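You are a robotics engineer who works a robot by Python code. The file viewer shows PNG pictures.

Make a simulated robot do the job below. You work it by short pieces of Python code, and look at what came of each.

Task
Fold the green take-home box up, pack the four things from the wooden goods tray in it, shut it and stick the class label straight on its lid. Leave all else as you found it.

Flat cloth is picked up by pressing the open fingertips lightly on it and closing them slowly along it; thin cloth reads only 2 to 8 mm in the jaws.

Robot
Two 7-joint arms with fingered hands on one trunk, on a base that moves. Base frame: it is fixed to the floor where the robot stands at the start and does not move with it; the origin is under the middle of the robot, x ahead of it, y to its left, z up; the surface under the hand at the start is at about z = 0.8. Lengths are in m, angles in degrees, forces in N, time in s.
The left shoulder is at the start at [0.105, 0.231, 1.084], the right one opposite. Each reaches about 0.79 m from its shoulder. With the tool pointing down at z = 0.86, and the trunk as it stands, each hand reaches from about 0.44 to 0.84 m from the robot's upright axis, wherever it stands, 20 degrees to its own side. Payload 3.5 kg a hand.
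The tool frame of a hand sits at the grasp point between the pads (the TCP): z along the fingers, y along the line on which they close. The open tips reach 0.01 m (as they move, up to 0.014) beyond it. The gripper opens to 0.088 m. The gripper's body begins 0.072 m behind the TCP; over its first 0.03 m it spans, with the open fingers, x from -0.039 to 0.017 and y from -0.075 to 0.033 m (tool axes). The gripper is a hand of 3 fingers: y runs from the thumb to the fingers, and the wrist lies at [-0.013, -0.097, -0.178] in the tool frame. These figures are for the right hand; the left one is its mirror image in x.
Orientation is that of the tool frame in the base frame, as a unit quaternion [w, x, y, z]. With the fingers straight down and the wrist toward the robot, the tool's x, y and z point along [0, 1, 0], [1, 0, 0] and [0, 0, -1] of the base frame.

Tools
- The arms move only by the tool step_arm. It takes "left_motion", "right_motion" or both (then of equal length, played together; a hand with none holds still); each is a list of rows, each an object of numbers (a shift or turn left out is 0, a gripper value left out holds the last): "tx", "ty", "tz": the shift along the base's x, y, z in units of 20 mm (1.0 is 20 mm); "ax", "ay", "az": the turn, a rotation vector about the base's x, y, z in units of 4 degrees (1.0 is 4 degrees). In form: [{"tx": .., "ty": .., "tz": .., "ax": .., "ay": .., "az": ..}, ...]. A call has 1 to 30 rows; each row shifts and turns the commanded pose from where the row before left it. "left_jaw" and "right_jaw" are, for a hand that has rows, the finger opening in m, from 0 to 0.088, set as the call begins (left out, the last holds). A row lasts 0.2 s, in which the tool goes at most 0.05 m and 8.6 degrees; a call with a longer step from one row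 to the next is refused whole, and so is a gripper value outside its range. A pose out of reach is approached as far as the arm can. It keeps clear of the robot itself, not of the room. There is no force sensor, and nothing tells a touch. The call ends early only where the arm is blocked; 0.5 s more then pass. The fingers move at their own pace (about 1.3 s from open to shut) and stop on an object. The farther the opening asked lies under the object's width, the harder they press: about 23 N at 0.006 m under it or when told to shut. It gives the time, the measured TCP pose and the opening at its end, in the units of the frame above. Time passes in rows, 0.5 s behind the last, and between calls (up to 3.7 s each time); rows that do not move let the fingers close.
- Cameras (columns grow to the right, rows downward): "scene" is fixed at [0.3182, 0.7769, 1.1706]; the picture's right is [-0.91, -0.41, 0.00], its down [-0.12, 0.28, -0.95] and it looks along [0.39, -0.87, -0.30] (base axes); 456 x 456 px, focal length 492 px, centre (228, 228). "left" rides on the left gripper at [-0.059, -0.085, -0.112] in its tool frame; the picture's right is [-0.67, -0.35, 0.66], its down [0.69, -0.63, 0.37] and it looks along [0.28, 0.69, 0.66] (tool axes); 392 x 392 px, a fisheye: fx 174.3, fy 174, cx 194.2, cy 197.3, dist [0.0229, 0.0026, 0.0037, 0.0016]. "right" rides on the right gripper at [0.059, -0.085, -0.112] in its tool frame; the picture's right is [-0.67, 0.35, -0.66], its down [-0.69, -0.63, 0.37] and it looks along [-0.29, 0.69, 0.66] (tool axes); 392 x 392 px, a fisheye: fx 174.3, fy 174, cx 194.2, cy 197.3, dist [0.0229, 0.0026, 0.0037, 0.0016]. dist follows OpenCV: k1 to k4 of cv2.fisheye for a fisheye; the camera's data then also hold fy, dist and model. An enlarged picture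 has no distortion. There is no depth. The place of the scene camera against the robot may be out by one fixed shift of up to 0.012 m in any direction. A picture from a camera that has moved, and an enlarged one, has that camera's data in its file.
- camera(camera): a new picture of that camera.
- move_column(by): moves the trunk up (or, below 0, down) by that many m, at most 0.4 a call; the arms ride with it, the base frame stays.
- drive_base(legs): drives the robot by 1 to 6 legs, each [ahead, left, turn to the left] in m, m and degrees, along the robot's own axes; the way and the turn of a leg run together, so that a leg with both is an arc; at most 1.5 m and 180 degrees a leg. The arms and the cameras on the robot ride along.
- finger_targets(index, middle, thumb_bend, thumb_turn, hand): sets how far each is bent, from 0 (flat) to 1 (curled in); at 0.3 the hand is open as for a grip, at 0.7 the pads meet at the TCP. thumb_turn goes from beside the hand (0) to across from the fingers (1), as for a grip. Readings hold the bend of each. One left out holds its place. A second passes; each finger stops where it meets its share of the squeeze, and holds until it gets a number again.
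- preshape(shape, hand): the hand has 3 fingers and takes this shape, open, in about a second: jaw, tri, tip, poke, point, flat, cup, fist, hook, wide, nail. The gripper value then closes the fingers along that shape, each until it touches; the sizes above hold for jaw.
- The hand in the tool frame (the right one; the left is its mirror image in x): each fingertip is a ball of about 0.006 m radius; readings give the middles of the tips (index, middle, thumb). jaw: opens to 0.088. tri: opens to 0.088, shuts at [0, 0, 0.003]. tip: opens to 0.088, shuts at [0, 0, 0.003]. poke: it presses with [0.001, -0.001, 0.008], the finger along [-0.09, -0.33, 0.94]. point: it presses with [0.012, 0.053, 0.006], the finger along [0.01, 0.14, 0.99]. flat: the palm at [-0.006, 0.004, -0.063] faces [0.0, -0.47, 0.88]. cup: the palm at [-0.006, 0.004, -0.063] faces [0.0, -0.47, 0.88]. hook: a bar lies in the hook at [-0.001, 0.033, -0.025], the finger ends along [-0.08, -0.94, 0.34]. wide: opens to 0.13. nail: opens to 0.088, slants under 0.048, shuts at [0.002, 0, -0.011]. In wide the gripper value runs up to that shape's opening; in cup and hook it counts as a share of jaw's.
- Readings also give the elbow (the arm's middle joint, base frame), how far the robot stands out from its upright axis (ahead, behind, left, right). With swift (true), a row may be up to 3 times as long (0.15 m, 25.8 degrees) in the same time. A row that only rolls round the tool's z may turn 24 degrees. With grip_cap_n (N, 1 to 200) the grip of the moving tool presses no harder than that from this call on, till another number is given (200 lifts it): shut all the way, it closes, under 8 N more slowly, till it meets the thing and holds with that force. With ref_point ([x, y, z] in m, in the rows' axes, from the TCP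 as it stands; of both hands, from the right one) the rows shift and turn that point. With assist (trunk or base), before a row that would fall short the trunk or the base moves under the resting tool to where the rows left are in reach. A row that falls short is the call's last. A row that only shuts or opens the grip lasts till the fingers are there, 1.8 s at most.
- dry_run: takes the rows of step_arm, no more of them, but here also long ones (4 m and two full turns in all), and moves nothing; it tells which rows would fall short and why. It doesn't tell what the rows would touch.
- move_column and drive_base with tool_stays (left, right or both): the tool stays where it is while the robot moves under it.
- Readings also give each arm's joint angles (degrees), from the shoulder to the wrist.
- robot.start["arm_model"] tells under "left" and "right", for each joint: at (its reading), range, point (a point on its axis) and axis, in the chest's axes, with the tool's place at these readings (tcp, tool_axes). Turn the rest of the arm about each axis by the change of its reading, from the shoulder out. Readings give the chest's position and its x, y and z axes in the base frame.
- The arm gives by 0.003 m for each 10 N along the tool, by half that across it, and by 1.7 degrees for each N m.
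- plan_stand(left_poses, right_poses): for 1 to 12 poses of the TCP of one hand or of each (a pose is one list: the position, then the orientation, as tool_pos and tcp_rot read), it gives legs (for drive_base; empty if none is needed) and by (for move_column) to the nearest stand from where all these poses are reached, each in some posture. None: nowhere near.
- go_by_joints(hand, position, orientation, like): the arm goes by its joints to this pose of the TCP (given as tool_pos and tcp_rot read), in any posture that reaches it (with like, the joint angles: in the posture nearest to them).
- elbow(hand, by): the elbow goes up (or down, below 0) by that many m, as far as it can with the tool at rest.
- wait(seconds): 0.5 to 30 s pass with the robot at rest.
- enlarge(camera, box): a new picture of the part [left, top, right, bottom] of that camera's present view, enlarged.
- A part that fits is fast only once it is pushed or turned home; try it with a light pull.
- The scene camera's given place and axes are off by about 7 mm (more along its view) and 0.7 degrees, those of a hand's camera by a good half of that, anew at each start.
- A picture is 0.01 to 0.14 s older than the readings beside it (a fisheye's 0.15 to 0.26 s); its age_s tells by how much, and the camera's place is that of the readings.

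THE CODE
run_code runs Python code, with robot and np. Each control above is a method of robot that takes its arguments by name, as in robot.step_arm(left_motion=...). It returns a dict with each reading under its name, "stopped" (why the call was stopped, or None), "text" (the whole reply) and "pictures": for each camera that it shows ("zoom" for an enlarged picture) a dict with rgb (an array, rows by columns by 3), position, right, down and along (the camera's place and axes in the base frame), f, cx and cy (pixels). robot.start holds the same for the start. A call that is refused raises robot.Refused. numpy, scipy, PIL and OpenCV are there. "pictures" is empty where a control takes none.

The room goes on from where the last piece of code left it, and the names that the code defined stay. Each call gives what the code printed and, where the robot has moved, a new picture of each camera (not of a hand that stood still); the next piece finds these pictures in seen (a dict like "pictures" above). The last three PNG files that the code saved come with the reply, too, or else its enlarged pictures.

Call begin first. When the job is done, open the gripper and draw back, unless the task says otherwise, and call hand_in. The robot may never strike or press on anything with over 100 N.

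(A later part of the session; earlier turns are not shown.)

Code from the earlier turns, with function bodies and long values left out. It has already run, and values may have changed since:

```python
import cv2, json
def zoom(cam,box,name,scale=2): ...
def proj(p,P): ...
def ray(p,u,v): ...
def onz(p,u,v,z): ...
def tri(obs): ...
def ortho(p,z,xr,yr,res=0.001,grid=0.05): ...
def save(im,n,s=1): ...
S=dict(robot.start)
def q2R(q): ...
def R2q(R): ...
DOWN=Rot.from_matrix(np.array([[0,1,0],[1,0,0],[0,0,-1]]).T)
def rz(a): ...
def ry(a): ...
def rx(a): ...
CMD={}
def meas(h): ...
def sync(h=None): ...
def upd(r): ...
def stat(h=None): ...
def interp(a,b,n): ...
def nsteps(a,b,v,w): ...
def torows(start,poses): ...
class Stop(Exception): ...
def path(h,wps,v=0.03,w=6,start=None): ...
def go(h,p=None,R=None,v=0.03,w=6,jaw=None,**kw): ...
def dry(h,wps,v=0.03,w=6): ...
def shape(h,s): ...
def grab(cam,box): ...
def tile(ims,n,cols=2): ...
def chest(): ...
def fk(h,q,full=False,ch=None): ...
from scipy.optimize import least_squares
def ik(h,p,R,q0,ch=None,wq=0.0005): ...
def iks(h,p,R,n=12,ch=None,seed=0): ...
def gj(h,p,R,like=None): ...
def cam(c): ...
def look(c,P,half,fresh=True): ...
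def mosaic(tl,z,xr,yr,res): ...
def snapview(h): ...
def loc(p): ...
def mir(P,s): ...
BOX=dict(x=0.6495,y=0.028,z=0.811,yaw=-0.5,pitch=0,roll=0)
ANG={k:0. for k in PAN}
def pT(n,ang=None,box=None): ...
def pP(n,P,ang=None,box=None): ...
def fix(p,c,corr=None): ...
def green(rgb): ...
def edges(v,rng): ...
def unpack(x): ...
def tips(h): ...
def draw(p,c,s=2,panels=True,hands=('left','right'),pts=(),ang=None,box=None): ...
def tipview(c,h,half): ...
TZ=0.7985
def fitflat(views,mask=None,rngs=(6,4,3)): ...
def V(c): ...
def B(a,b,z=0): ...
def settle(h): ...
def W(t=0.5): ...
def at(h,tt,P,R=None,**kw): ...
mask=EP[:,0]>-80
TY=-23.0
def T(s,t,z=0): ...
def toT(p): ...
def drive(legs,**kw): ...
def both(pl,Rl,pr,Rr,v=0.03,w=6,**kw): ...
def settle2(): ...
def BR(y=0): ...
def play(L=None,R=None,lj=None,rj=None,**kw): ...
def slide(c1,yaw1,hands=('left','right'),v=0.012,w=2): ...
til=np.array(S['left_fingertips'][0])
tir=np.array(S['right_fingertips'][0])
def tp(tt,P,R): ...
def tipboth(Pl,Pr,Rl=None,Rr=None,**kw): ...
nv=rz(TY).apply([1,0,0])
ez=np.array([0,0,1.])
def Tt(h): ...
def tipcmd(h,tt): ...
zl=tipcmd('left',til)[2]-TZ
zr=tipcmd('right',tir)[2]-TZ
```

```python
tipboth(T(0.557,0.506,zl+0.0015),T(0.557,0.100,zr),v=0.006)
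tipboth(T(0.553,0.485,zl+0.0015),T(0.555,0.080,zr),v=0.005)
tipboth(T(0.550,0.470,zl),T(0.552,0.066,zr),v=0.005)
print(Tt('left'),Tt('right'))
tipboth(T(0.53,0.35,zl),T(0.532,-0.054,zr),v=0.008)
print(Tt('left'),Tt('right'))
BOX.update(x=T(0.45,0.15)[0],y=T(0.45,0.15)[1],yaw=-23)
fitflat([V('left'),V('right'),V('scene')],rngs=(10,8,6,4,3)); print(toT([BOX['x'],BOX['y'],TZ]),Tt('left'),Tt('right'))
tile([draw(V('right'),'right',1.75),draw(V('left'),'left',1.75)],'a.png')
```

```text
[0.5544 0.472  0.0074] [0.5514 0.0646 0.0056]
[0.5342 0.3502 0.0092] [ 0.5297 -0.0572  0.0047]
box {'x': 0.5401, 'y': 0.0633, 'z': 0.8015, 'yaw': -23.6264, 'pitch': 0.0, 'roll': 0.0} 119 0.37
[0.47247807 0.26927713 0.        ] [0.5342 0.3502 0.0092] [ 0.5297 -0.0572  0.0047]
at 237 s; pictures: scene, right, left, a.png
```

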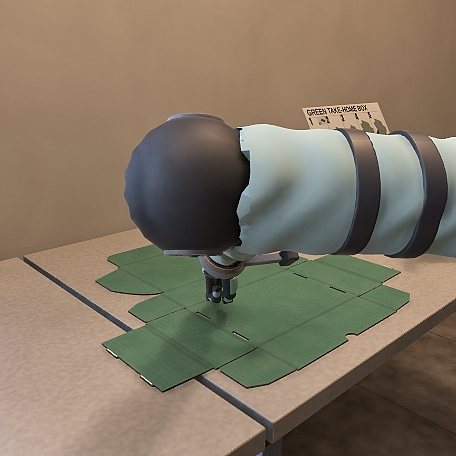

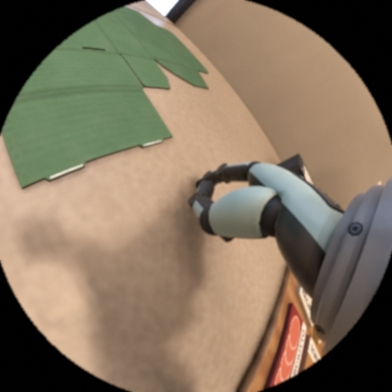

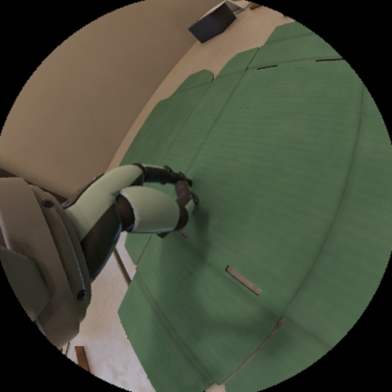

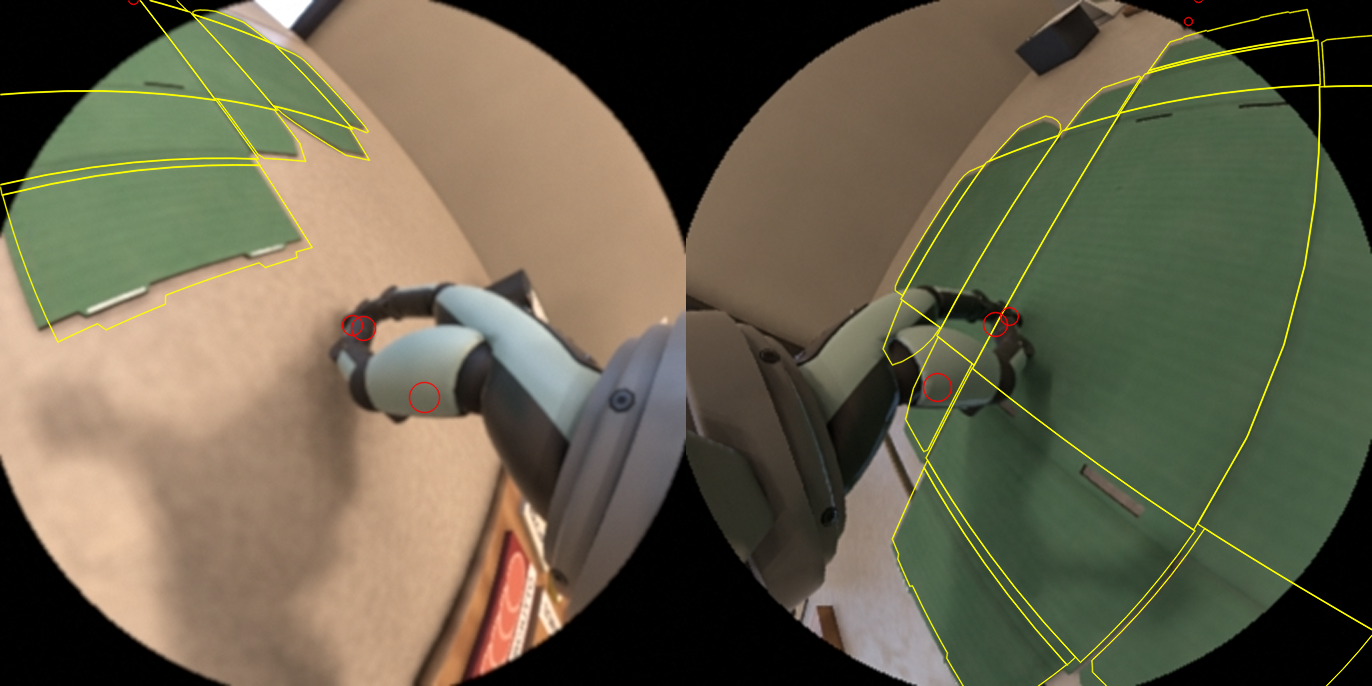

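```python
both(CMD['left'][0]+[0,0,0.035],None,CMD['right'][0]+[0,0,0.035],None,v=0.015); sync()
def setbox(s,t,yaw): BOX.update(x=T(s,t)[0],y=T(s,t)[1],yaw=yaw)
def boxT(): return np.round(toT([BOX['x'],BOX['y'],TZ])[:2],4),round(BOX['yaw'],2)
setbox(0.472,0.278,-23.5)
tipboth(B(0.096,0.207,0.04),B(0.096,-0.207,0.04))
fitflat([V('left'),V('right'),V('scene')],rngs=(8,6,4,3)); print(boxT())
tipboth(B(0.096,0.206,0.02),B(0.096,-0.206,0.02)); settle2()
tipboth(B(0.096,0.206,0.002),B(0.096,-0.206,0.002),v=0.006)
print(Tt('left'),Tt('right'))
tipboth(B(0.082,0.202,0.002),B(0.082,-0.202,0.002),v=0.006)
t0=boxT()[0][1]
slide(T(0.40,t0),-23,v=0.007)
fitflat([V('left'),V('right'),V('scene')],mask,rngs=(8,6,4,3)); print(boxT(),Tt('left'),Tt('right'))
```

```text
box {'x': 0.5439, 'y': 0.0728, 'z': 0.8015, 'yaw': -24.0645, 'pitch': 0.0, 'roll': 0.0} 367 0.28
(array([0.4722, 0.2796]), np.float64(-24.06))
[0.5758 0.4828 0.0049] [0.5645 0.0702 0.0062]
box {'x': 0.4815, 'y': 0.0986, 'z': 0.8015, 'yaw': -23.8941, 'pitch': 0.0, 'roll': 0.0} 253 0.34
(array([0.4047, 0.2789]), np.float64(-23.89)) [0.4882 0.479  0.0054] [0.4829 0.0751 0.006 ]
at 247 s; pictures: scene, right, left
```

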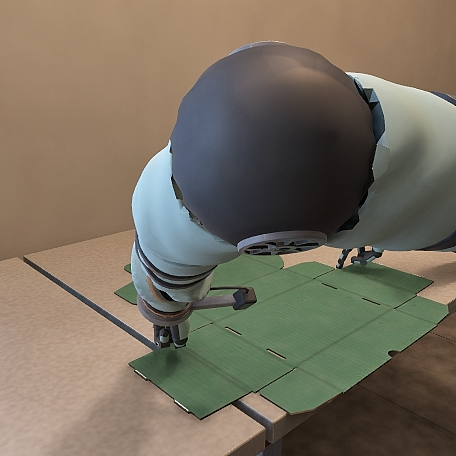

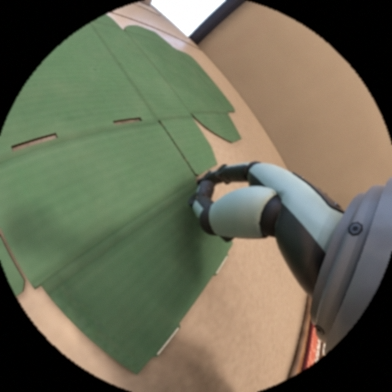

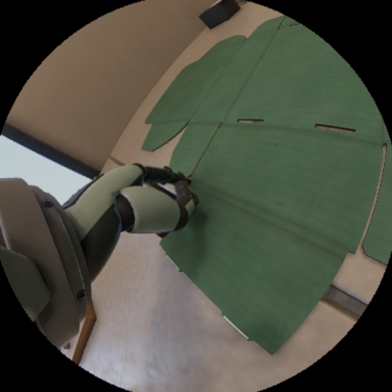

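```python
slide(T(0.389,boxT()[0][1]),-23.5,v=0.006)
both(CMD['left'][0]+0.006*nv,None,CMD['right'][0]+0.006*nv,None,v=0.006)
both(CMD['left'][0]+[0,0,0.08],None,CMD['right'][0]+[0,0,0.08],None,v=0.02); sync()
drive([[-0.16,0.03,0]])
shape('left','jaw'); shape('right','nail')
both(B(0.035,0.05,0.07),BR(-80),B(-0.17,-0.04,0.10),rz(BOX['yaw'])*ry(-20)*DOWN,lj=0.075,rj=0.035); settle2(); stat()
print(S['right_fingertips'],S['right_bend'])
upd(robot.finger_targets(index=1.0,middle=1.0,hand='right')); W(1); print(S['right_fingertips'],S['right_bend'])
fitflat([V('left'),V('right'),V('scene')],mask,rngs=(8,6,4,3)); print(boxT())
```

```text
None [-0.1109, 0.2447, -23.4]
left jaw [0.32, 0.34, 0.33, 0.97] [[-0.0051, 0.0493, 0.0016], [0.0086, 0.0448, 0.0041], [-0.0009, -0.0442, 0.0028]] 0.0776
right nail [0.32, 0.94, 0.33, 0.96] [[0.001, 0.0493, 0.0018], [-0.0081, -0.003, -0.0408], [0.0002, -0.0466, 0.0025]] 0.0776
STOPPED: None ['right hand out of reach, approached as far as the arm can: row 9 (row 9: joint 7 at its end (1 is at the shoulder); short by 0.003 m and 0.0 degrees)']
left pos [0.5127 0.162  0.8695] err mm [-6.4 25.4  1. ] rot err [-0.2 -0.1  5.8] open 0.0731 jaw q [88.6, 63.8, -70.7, 82.9, 134.6, -66.9, -25.7]
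right pos [0.2932 0.117  0.8979] err mm [ -2.  -18.8  -0.6] rot err [0.5 2.6 1.9] open 0.0345 nail q [116.6, 25.8, -90.1, 128.5, 94.5, -130.1, 173.7]
Traceback (most recent call last):
  File "code39", line 7, in <module>
    both(B(0.035,0.05,0.07),BR(-80),B(-0.17,-0.04,0.10),rz(BOX['yaw'])*ry(-20)*DOWN,lj=0.075,rj=0.035); settle2(); stat()
    ~~~~^^^^^^^^^^^^^^^^^^^^^^^^^^^^^^^^^^^^^^^^^^^^^^^^^^^^^^^^^^^^^^^^^^^^^^^^^^^^^^^^^^^^^^^^^^^^^^
  File "code30", line 5, in both
    return play(L=interp(CMD['left'],a,n),R=interp(CMD['right'],b,n),**kw)
  File "code31", line 18, in play
    raise Stop(r['stopped'])
Stop: None
at 258 s; pictures: scene, right, left
```

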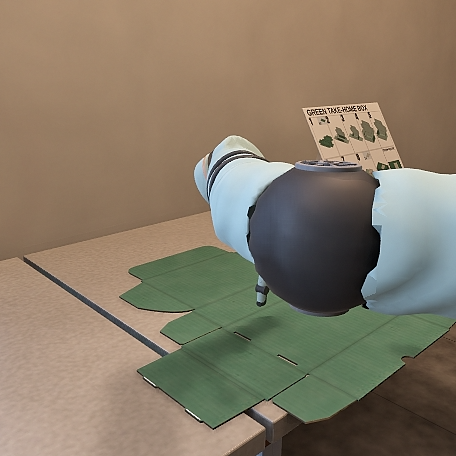

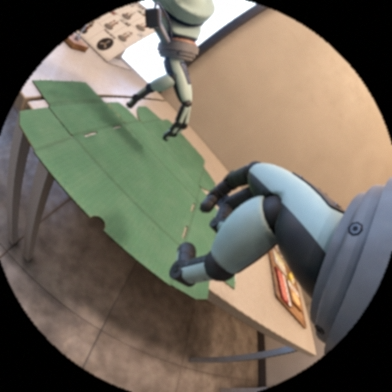

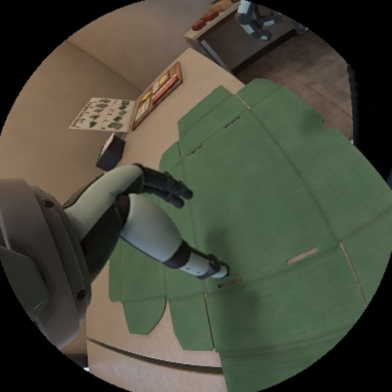

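```python
drive([[-0.08,0,0]])
RR=rz(BOX['yaw']+15)*ry(-15)*DOWN
both(B(0.035,0.05,0.07),BR(-70),B(-0.17,-0.04,0.10),RR); settle2(); stat()
upd(robot.finger_targets(index=1.0,middle=1.0,hand='right')); W(1); print(S['right_fingertips'],S['right_bend'])
fitflat([V('left'),V('right'),V('scene')],mask,rngs=(8,6,4,3)); print(boxT())
th=np.array(S['right_fingertips'][2])
def fw(t,b=-0.04,d=0.061,off=0.0085):
    t=np.radians(t); return B(-0.0785-d*np.cos(t)-off*np.sin(t),b,0.0015+d*np.sin(t)-off*np.cos(t))
dry('right',[(tp(th,B(-0.18,-0.04,-0.015),RR),RR)]+[(tp(th,fw(t),RR),RR) for t in (0,45,90,130)])
```

```text
None [-0.178, 0.2753, -23.5]
left pos [0.5204 0.1365 0.8675] err mm [ 1.3 -0.1 -1. ] rot err [-0.   0.   0.1] open 0.0731 jaw q [94.0, 42.2, -68.3, 43.8, 138.4, -78.0, -33.5]
right pos [0.2956 0.136  0.8978] err mm [ 0.4  0.2 -0.7] rot err [-0.  -0.2 -0. ] open 0.0345 nail q [103.2, 33.6, -79.9, 118.3, 70.0, -105.0, 129.4]
[[0.0041, -0.0061, -0.0468], [-0.0082, -0.0069, -0.0485], [0.0004, -0.0239, -0.011]] [0.99, 1.0, 0.42, 1.0]
box {'x': 0.4665, 'y': 0.1055, 'z': 0.8015, 'yaw': -23.4943, 'pitch': 0.0, 'roll': 0.0} 287 0.37
(array([0.3882, 0.2794]), np.float64(-23.49))
every row is in reach
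right fingertips at the last pose, as now bent (base frame): [[0.418, 0.089, 0.891], [0.416, 0.077, 0.892], [0.409, 0.086, 0.852]]
at 264 s; pictures: scene, right, left
```

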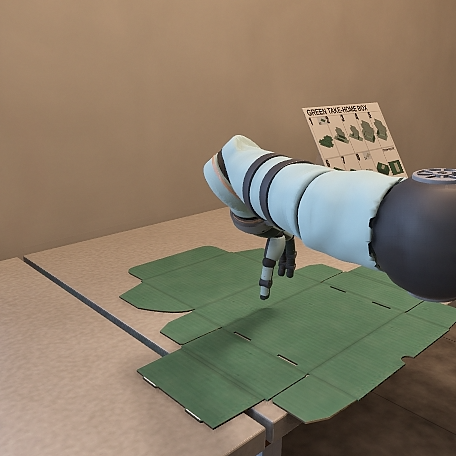

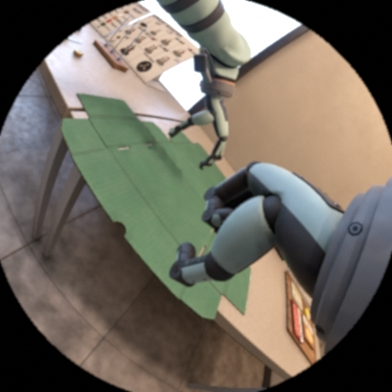

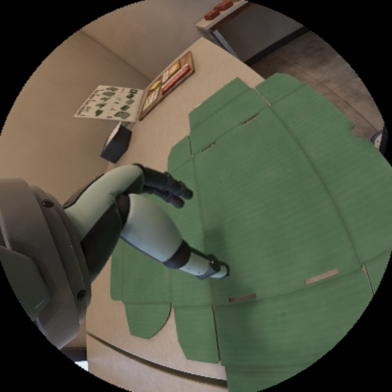

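```python
go('left',B(0.025,0.05,0.025),v=0.015); settle('left'); go('left',B(0.025,0.05,0.009),v=0.008); stat('left')
at('right',th,B(-0.175,-0.04,-0.014),RR,v=0.02); settle('right')
at('right',th,B(-0.142,-0.04,-0.014),RR,v=0.01)
ims=[look('right',tips('right')[2],40)['rgb']]
for t in (0,15,30,45):
    at('right',th,fw(t,d=0.062),v=0.006); print(t,np.round(meas('right')[0]-CMD['right'][0],4),S['right_fingertips'][2])
    if t in (15,45): ims.append(look('scene',tips('right')[2],40)['rgb'])
tile(ims,'a.png',3)
```

```text
left pos [0.5092 0.141  0.8114] err mm [-0.1 -0.4  3.9] rot err [-0.5 -0.2 -0.1] open 0.0725 jaw q [88.2, 42.3, -69.7, 47.5, 135.9, -70.0, -37.8]
0 [-0.0024  0.0007 -0.0011] [0.0005, -0.0251, -0.0105]
15 [-0.0016 -0.     -0.0017] [0.0011, -0.0245, -0.0109]
30 [-0.0032 -0.0008 -0.0028] [0.0014, -0.0265, -0.0106]
45 [-0.0045 -0.0016 -0.0019] [0.0014, -0.0265, -0.0106]
at 275 s; pictures: scene, right, left, a.png
```

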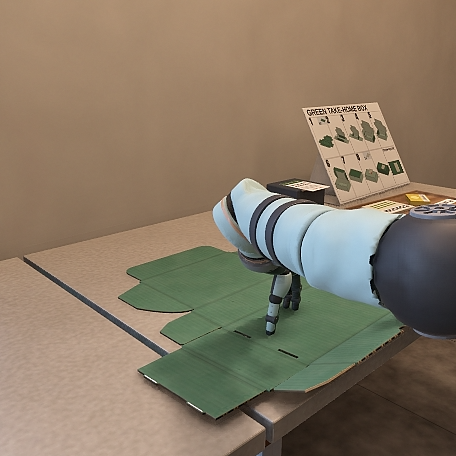

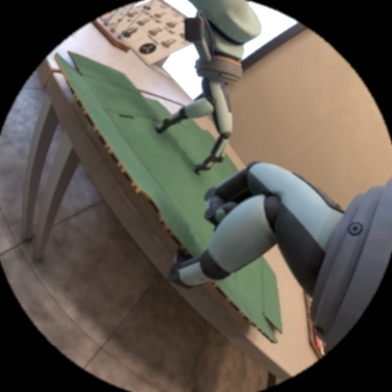

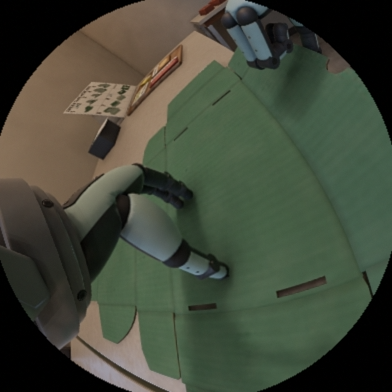

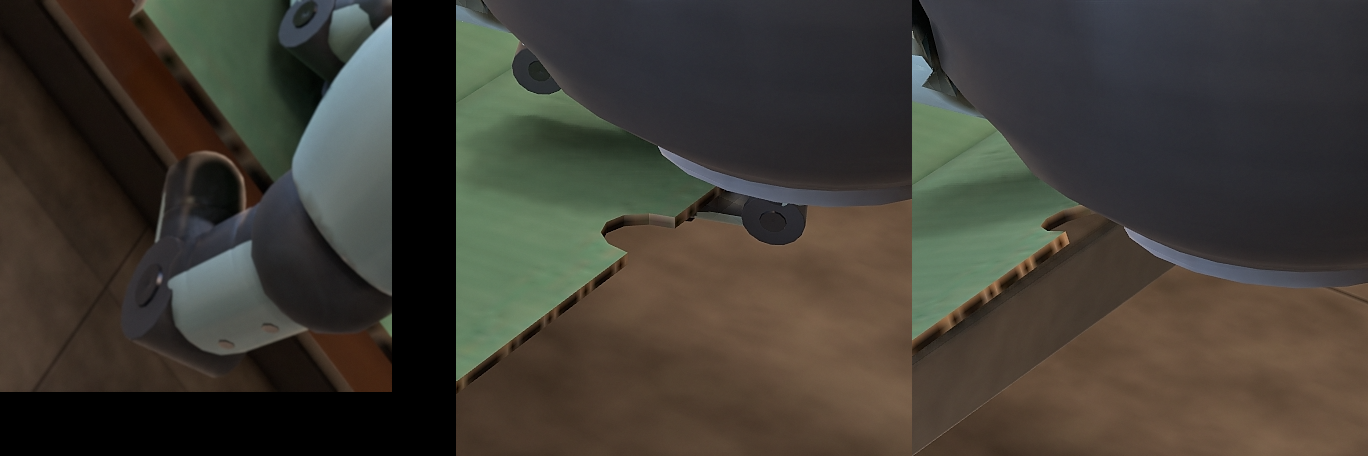

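```python
stat(); print(S['left_fingertips'])
z=grab('scene',[130,280,330,456]); ANG['front']=45
save(draw(z,'scene',2),'a.png')
```

```text
left pos [0.509  0.1398 0.8155] err mm [-0.3 -1.6  8. ] rot err [ 0.3 -0.1  0.3] open 0.0746 jaw q [89.0, 41.9, -70.2, 46.8, 135.8, -70.7, -37.0]
right pos [0.3539 0.1142 0.8315] err mm [-4.5 -1.6 -1.9] rot err [-0.3  0.1 -0. ] open 0.0294 fingers q [96.8, 30.4, -84.8, 102.1, 55.2, -87.2, 117.2]
[[-0.0057, 0.0426, 0.0037], [0.0102, 0.0441, 0.0028], [-0.0003, -0.0438, 0.002]]
at 275 s; pictures: a.png
```

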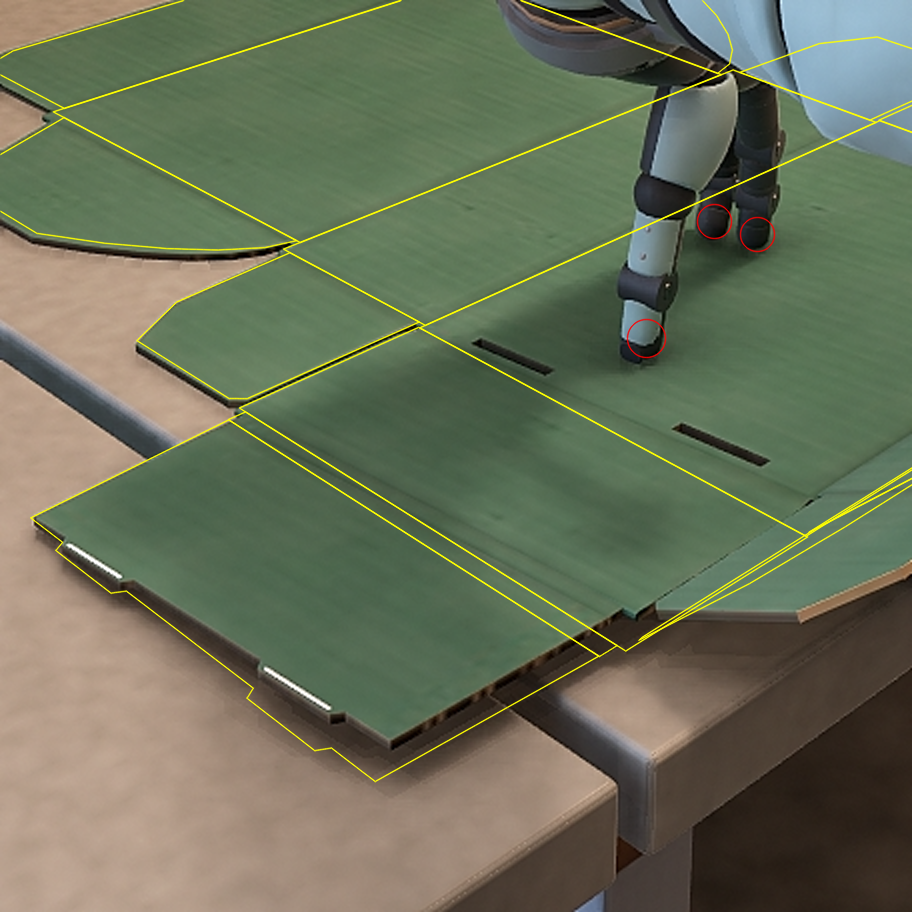

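```python
for t in (30,15,0): at('right',th,fw(t,d=0.062),v=0.008)
at('right',th,B(-0.142,-0.04,-0.014),v=0.01)
go('left',B(0.025,0.05,0.03),v=0.01); sync('left')
ANG['front']=0
fitflat([V('left'),V('scene')],mask,rngs=(6,4,3)); print(boxT())
z=grab('scene',[200,280,376,456])
save(draw(z,'scene',2),'a.png')
```

```text
box {'x': 0.4668, 'y': 0.1045, 'z': 0.8015, 'yaw': -23.4185, 'pitch': 0.0, 'roll': 0.0} 164 0.46
(array([0.3889, 0.2786]), np.float64(-23.42))
at 280 s; pictures: scene, right, left, a.png
```

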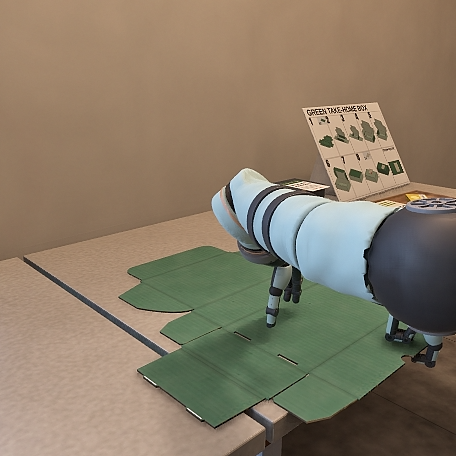

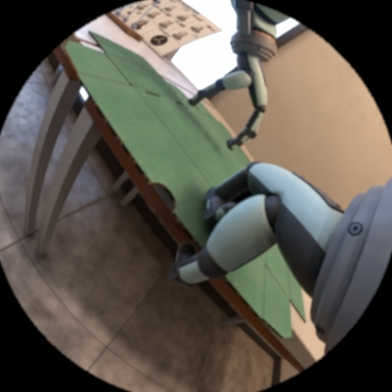

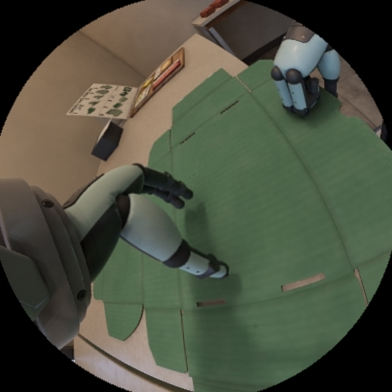

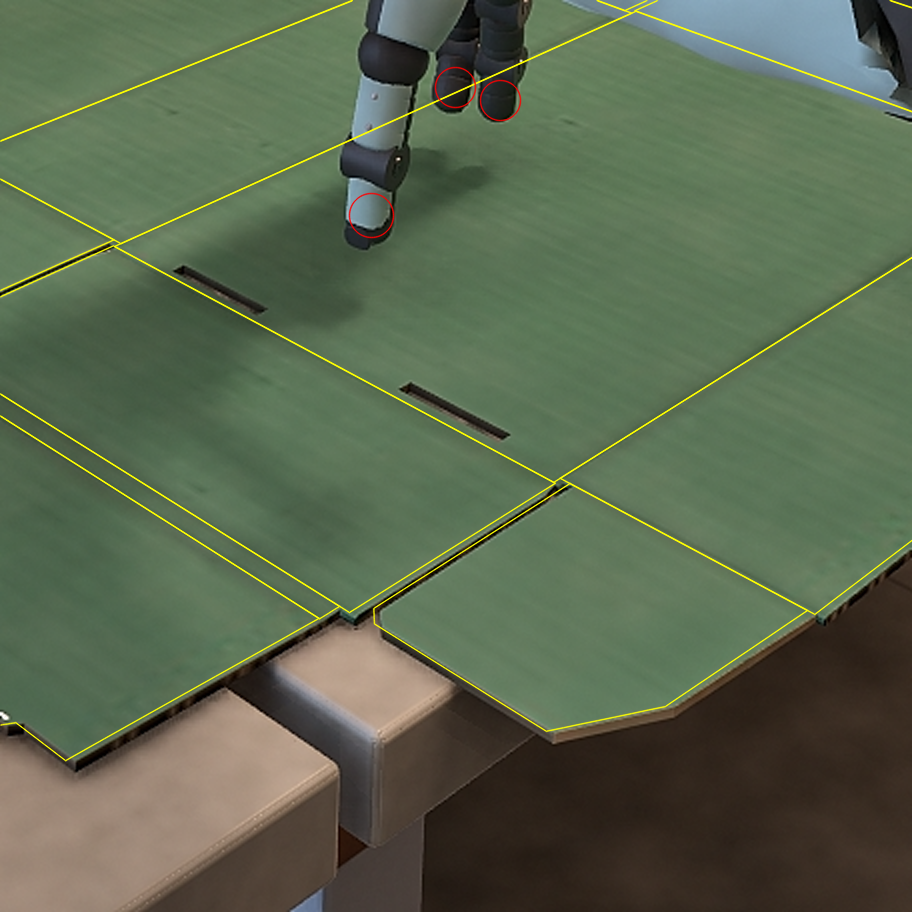

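```python
at('right',th,B(-0.142,-0.07,-0.011),v=0.01)
go('left',B(-0.045,0.06,0.03),BR(-85),v=0.015); settle('left'); go('left',B(-0.045,0.06,0.008),v=0.008); stat('left')
ims=[]
for t in (0,15,30,45,60,75,90):
    at('right',th,fw(t,b=-0.07,d=0.061),v=0.006); print(t,np.round(meas('right')[0]-CMD['right'][0],4),S['right_fingertips'][2],np.round(meas('left')[0]-CMD['left'][0],4))
    if t in (30,60,90):
        ANG['front']=t; ims.append(draw(grab('scene',[200,280,376,456]),'scene',1.25,['base','front','feL','sideL']))
tile(ims,'a.png',3)
```

```text
left pos [0.4483 0.1747 0.8107] err mm [-1.1 -2.7  4.2] rot err [-0.7  0.2 -0.3] open 0.0722 jaw q [83.3, 52.8, -67.9, 68.1, 138.6, -73.7, -42.2]
0 [-0.0015  0.0001 -0.0017] [0.0012, -0.0236, -0.0119] [-0.0007 -0.0026  0.0043]
15 [-0.0025 -0.0001 -0.0027] [0.001, -0.0253, -0.0109] [ 0.0004 -0.0004  0.0064]
30 [ 0.      0.0009 -0.004 ] [0.0004, -0.0258, -0.0107] [ 0.0004 -0.0009  0.006 ]
45 [-0.002  -0.001  -0.0042] [-0.0007, -0.0258, -0.0096] [ 0.0002 -0.0019  0.005 ]
60 [-0.0015  0.0006 -0.0017] [-0.0007, -0.0258, -0.0096] [-0.0025 -0.0025  0.006 ]
75 [-0.0028 -0.0003 -0.0027] [0.0003, -0.0262, -0.0093] [-0.0024 -0.0025  0.006 ]
90 [-0.0028 -0.0005 -0.0013] [0.0009, -0.0257, -0.0109] [-0.0021 -0.0022  0.0059]
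at 292 s; pictures: scene, right, left, a.png
```

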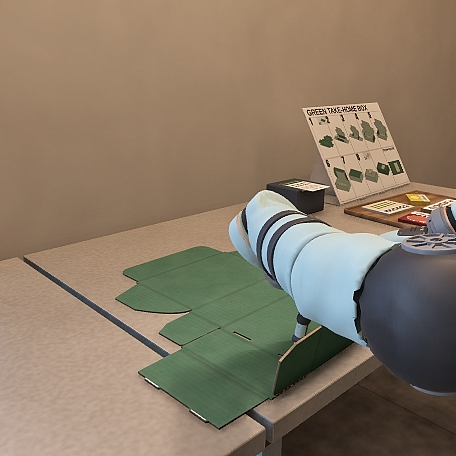

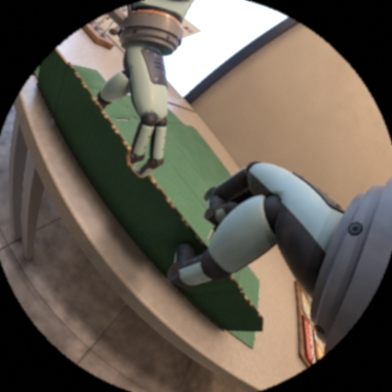

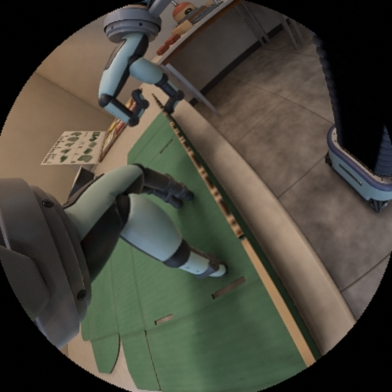

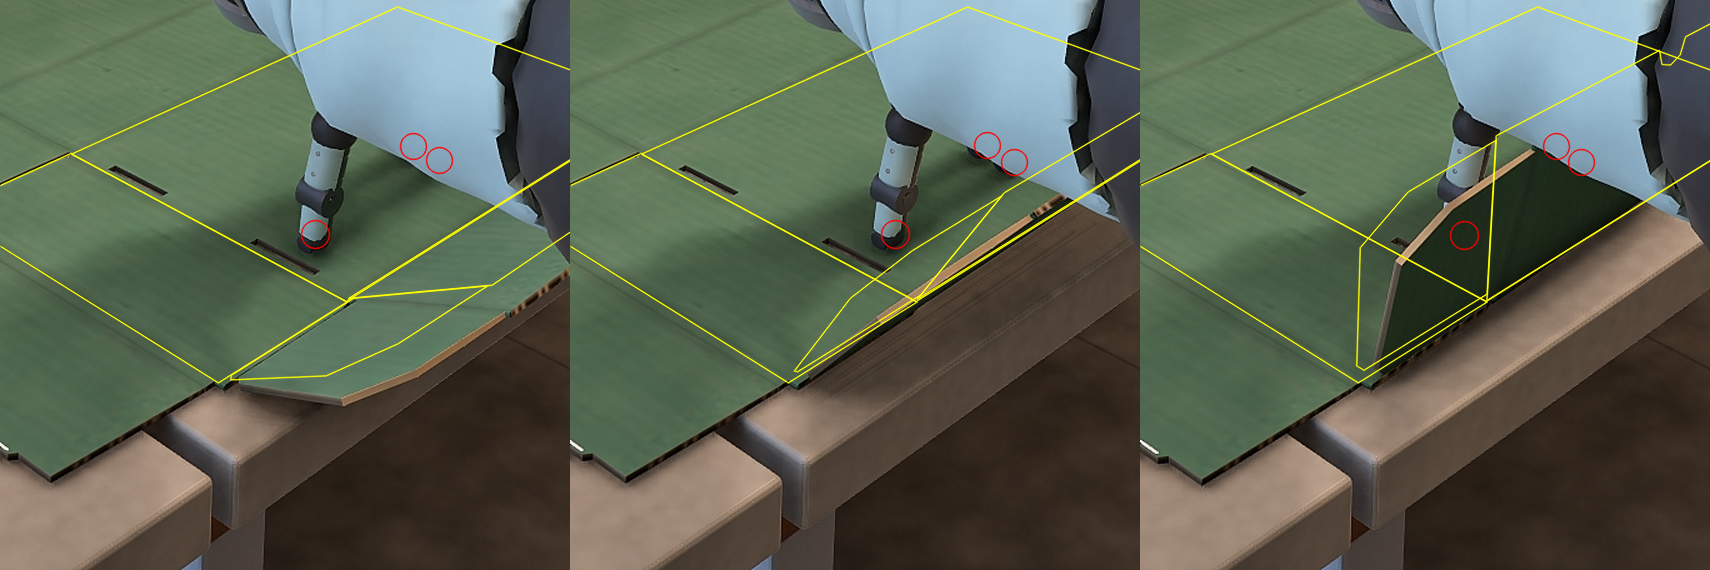

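```python
def fitp(obs,free):
    def setp(y):
        for k,v in zip(free,y):
            if k in BOX: BOX[k]=float(v)
            else: ANG[k]=float(v)
    def res(y):
        setp(y); r=[]
        for p,c,n,l,uv in obs:
            q=fix(p,c); P=pP(n,l); d=ray(q,*uv); r.append(np.cross(d,P-q['position'])*1000)
        return np.concatenate(r)
    y0=[BOX[k] if k in BOX else ANG[k] for k in free]
    s=least_squares(res,y0,x_scale=[0.001 if k in('x','y','z') else 1 for k in free]); setp(s.x)
    print({k:round(float(v),4) for k,v in zip(free,s.x)},'res mm',np.round(np.linalg.norm(s.fun.reshape(-1,3),axis=1),1))
at('right',th,fw(105,b=-0.07,d=0.061),v=0.006)
za=grab('scene',[200,280,376,456])
for t in (90,75,60,45): at('right',th,fw(t,b=-0.07,d=0.061),v=0.008)
at('right',th,B(-0.17,-0.07,0.035),v=0.01)
zb=grab('scene',[200,280,376,456])
tile([cv2.resize(z['rgb'],None,fx=2,fy=2,interpolation=cv2.INTER_CUBIC) for z in (za,zb)],'a.png')
```

```text
at 298 s; pictures: scene, right, a.png
```

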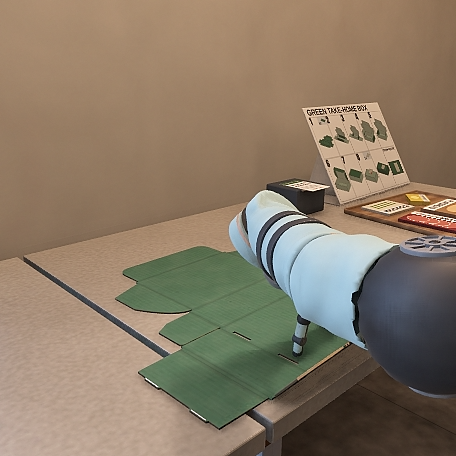

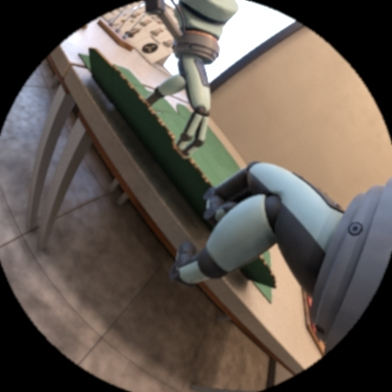

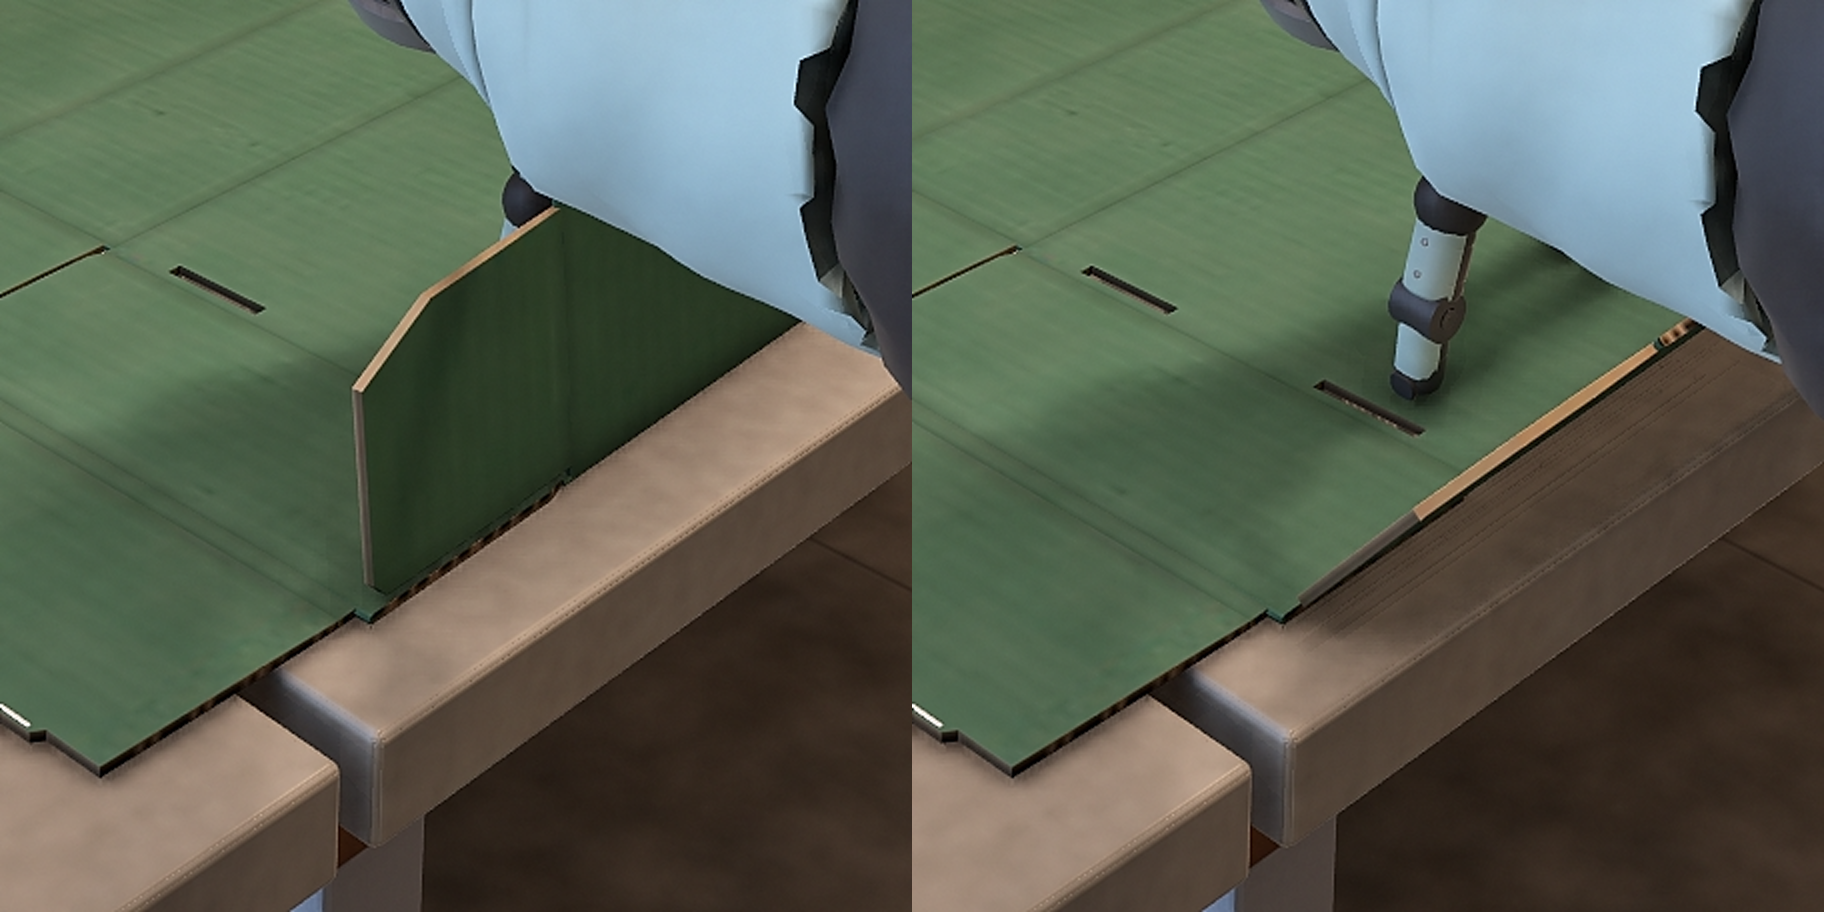

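```python
K=0.993
def L_(a,b,z=0): return (a*K,b*K,z)
def o(p,c,n,l,u,v,s=2): return (p,c,n,L_(*l),((u+.5)/s-.5,(v+.5)/s-.5))
fitp([o(za,'scene','innerL',(-72.8,274),100,766),o(za,'scene','sideL',(-79.5,195.7),370,616),o(za,'scene','base',(79.5,122.5),108,248),o(za,'scene','feL',(-134.2,194.6),352,389),o(za,'scene','feL',(-146.4,170),420,293)],['x','y','yaw','front'])
fitp([o(zb,'scene','feL',(-134.2,194.6),501,511),o(zb,'scene','front',(-150.5,120),742,341)],['front'])
at('right',th,B(-0.19,-0.07,0.07),v=0.01)
zb=grab('scene',[200,280,376,456]); save(draw(zb,'scene',2),'a.png')
```

```text
{'x': 0.4703, 'y': 0.1025, 'yaw': -21.2371, 'front': 96.6282} res mm [0.5 0.8 0.4 0.4 0.5]
{'front': 50.8777} res mm [0.5 0.3]
at 299 s; pictures: scene, right, a.png
```

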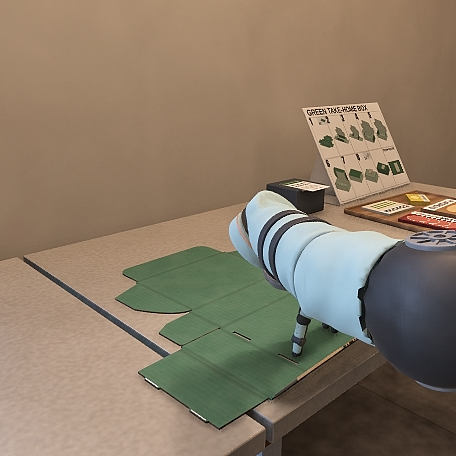

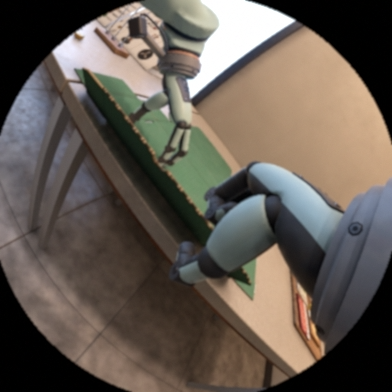

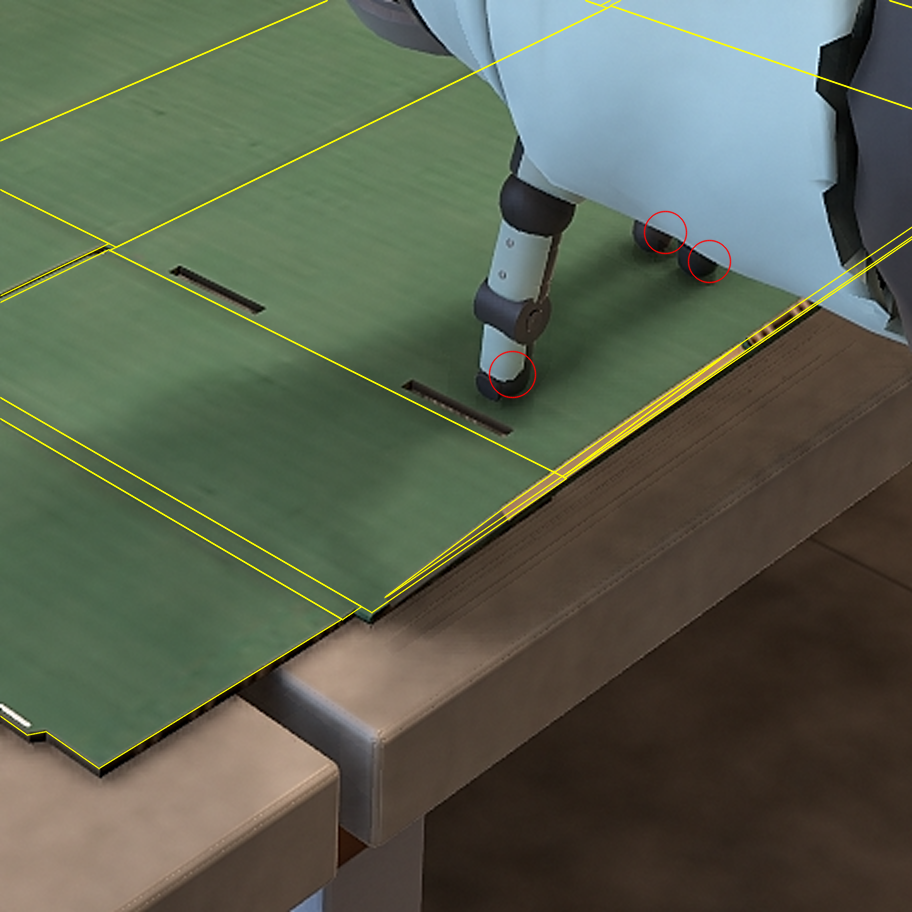

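```python
go('left',CMD['left'][0]+0.025*ez,v=0.01); sync('left')
go('left',B(0.04,0.065,0.03),BR(-75),v=0.015); settle('left'); go('left',B(0.04,0.065,0.008),v=0.008); stat('left')
RR=rz(BOX['yaw']+3)*ry(-10)*DOWN
at('right',th,fw(45,b=-0.04,d=0.058,off=0.02),RR,v=0.01); settle('right')
for t in (60,75,90,105,120,130,140,147):
    at('right',th,fw(t,b=-0.04,d=0.058),v=0.006); print(t,np.round(meas('right')[0]-CMD['right'][0],4),S['right_fingertips'][2],np.round(meas('left')[0]-CMD['left'][0],4))
za=grab('scene',[200,280,376,456]); ANG['front']=140
tile([cv2.resize(za['rgb'],None,fx=2,fy=2,interpolation=cv2.INTER_CUBIC)],'a.png',1)
```

```text
left pos [0.5302 0.1488 0.8118] err mm [-0.9  0.2  5.3] rot err [-0.7 -0.1  0.2] open 0.0754 jaw q [88.9, 34.0, -64.1, 27.7, 139.1, -80.3, -47.6]
60 [-0.0004  0.0001  0.0009] [0.0009, -0.0234, -0.0121] [-0.0005  0.002   0.0046]
75 [ 0.0007 -0.0008 -0.0005] [0.0003, -0.0247, -0.0112] [-0.0004  0.0021  0.0045]
90 [ 0.0004  0.0008 -0.0005] [-0.0006, -0.0263, -0.0108] [-0.0006  0.0014  0.0049]
105 [0.0012 0.0014 0.0011] [-0.0006, -0.0263, -0.0108] [-0.0015  0.0003  0.0047]
120 [-0.0006  0.0006  0.0017] [-0.0006, -0.0263, -0.0108] [-0.0015  0.      0.0052]
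130 [0.0003 0.0012 0.0008] [0.0013, -0.0265, -0.0109] [-0.0017 -0.0002  0.0047]
140 [-0.0011  0.0008  0.0024] [0.0013, -0.0265, -0.0109] [-0.0024  0.0011  0.0064]
147 [-0.0005  0.0013  0.0051] [-0.0005, -0.0252, -0.0116] [-0.0027  0.0009  0.0059]
at 316 s; pictures: scene, right, left, a.png
```

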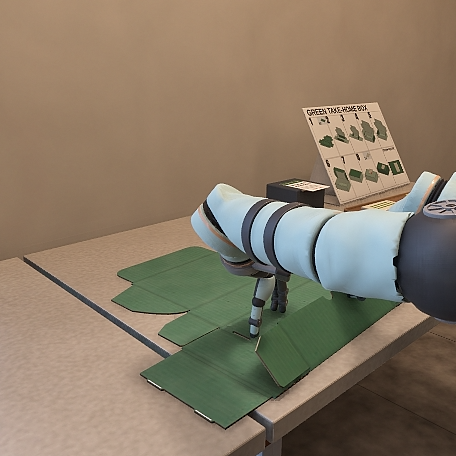

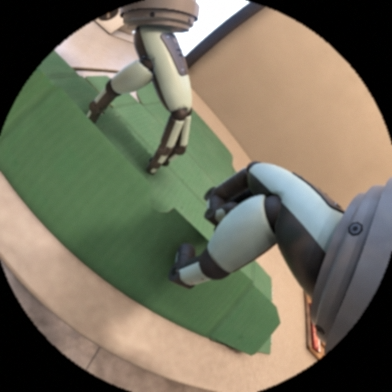

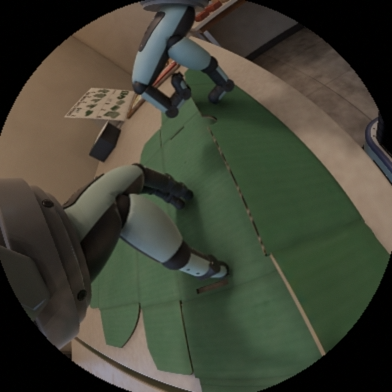

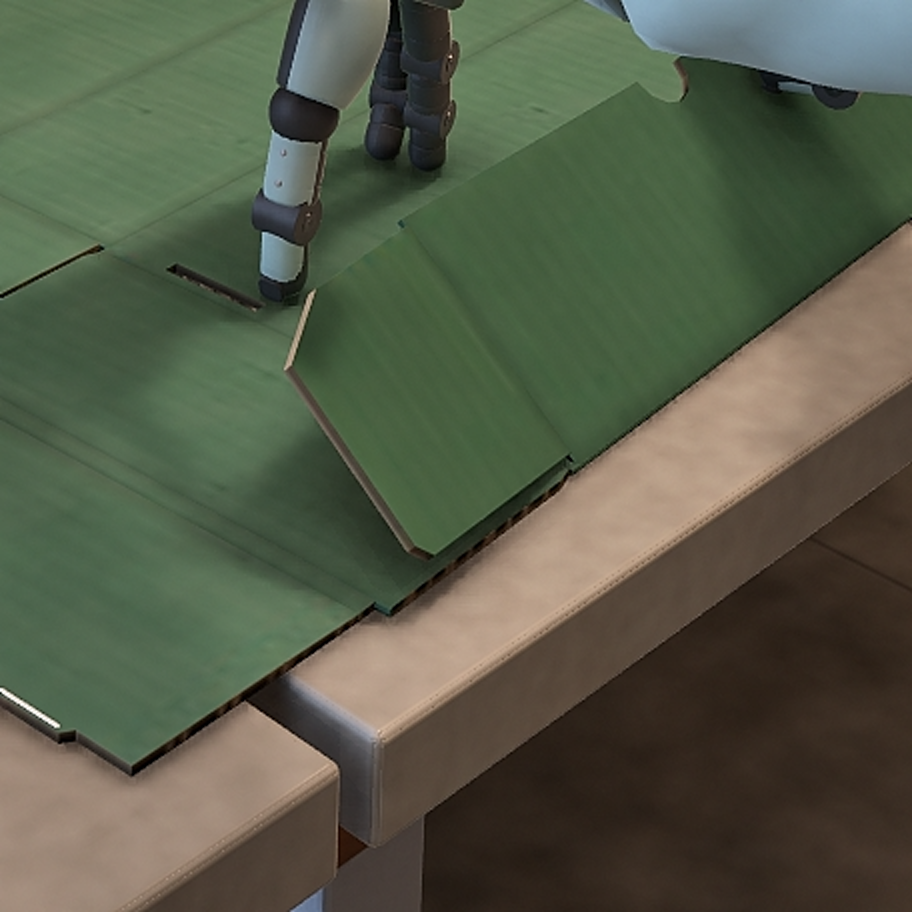

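```python
fitp([o(za,'scene','innerL',(-72.8,274),132,764),o(za,'scene','sideL',(-79.5,195.7),390,607),o(za,'scene','base',(79.5,122.5),103,248),o(za,'scene','feL',(-134.2,194.6,-3),292,368),o(za,'scene','feL',(-146.4,170,-3),316,290),o(za,'scene','front',(-150.5,120,-3),402,221),o(za,'scene','front',(-150.5,10,-3),638,83)],['x','y','yaw','front','feL'])
for t in (130,110,90,75): at('right',th,fw(t,b=-0.04,d=0.058,off=0.012),v=0.008)
at('right',th,B(-0.13,-0.04,0.065),v=0.01)
zb=grab('scene',[200,280,376,456]); ANG['front']=90; save(draw(zb,'scene',2),'a.png')
```

```text
{'x': 0.4762, 'y': 0.0981, 'yaw': -18.7899, 'front': 140.1934, 'feL': -11.3229} res mm [0.4 0.8 0.8 0.9 0.4 1.  0.6]
at 321 s; pictures: scene, right, a.png
```

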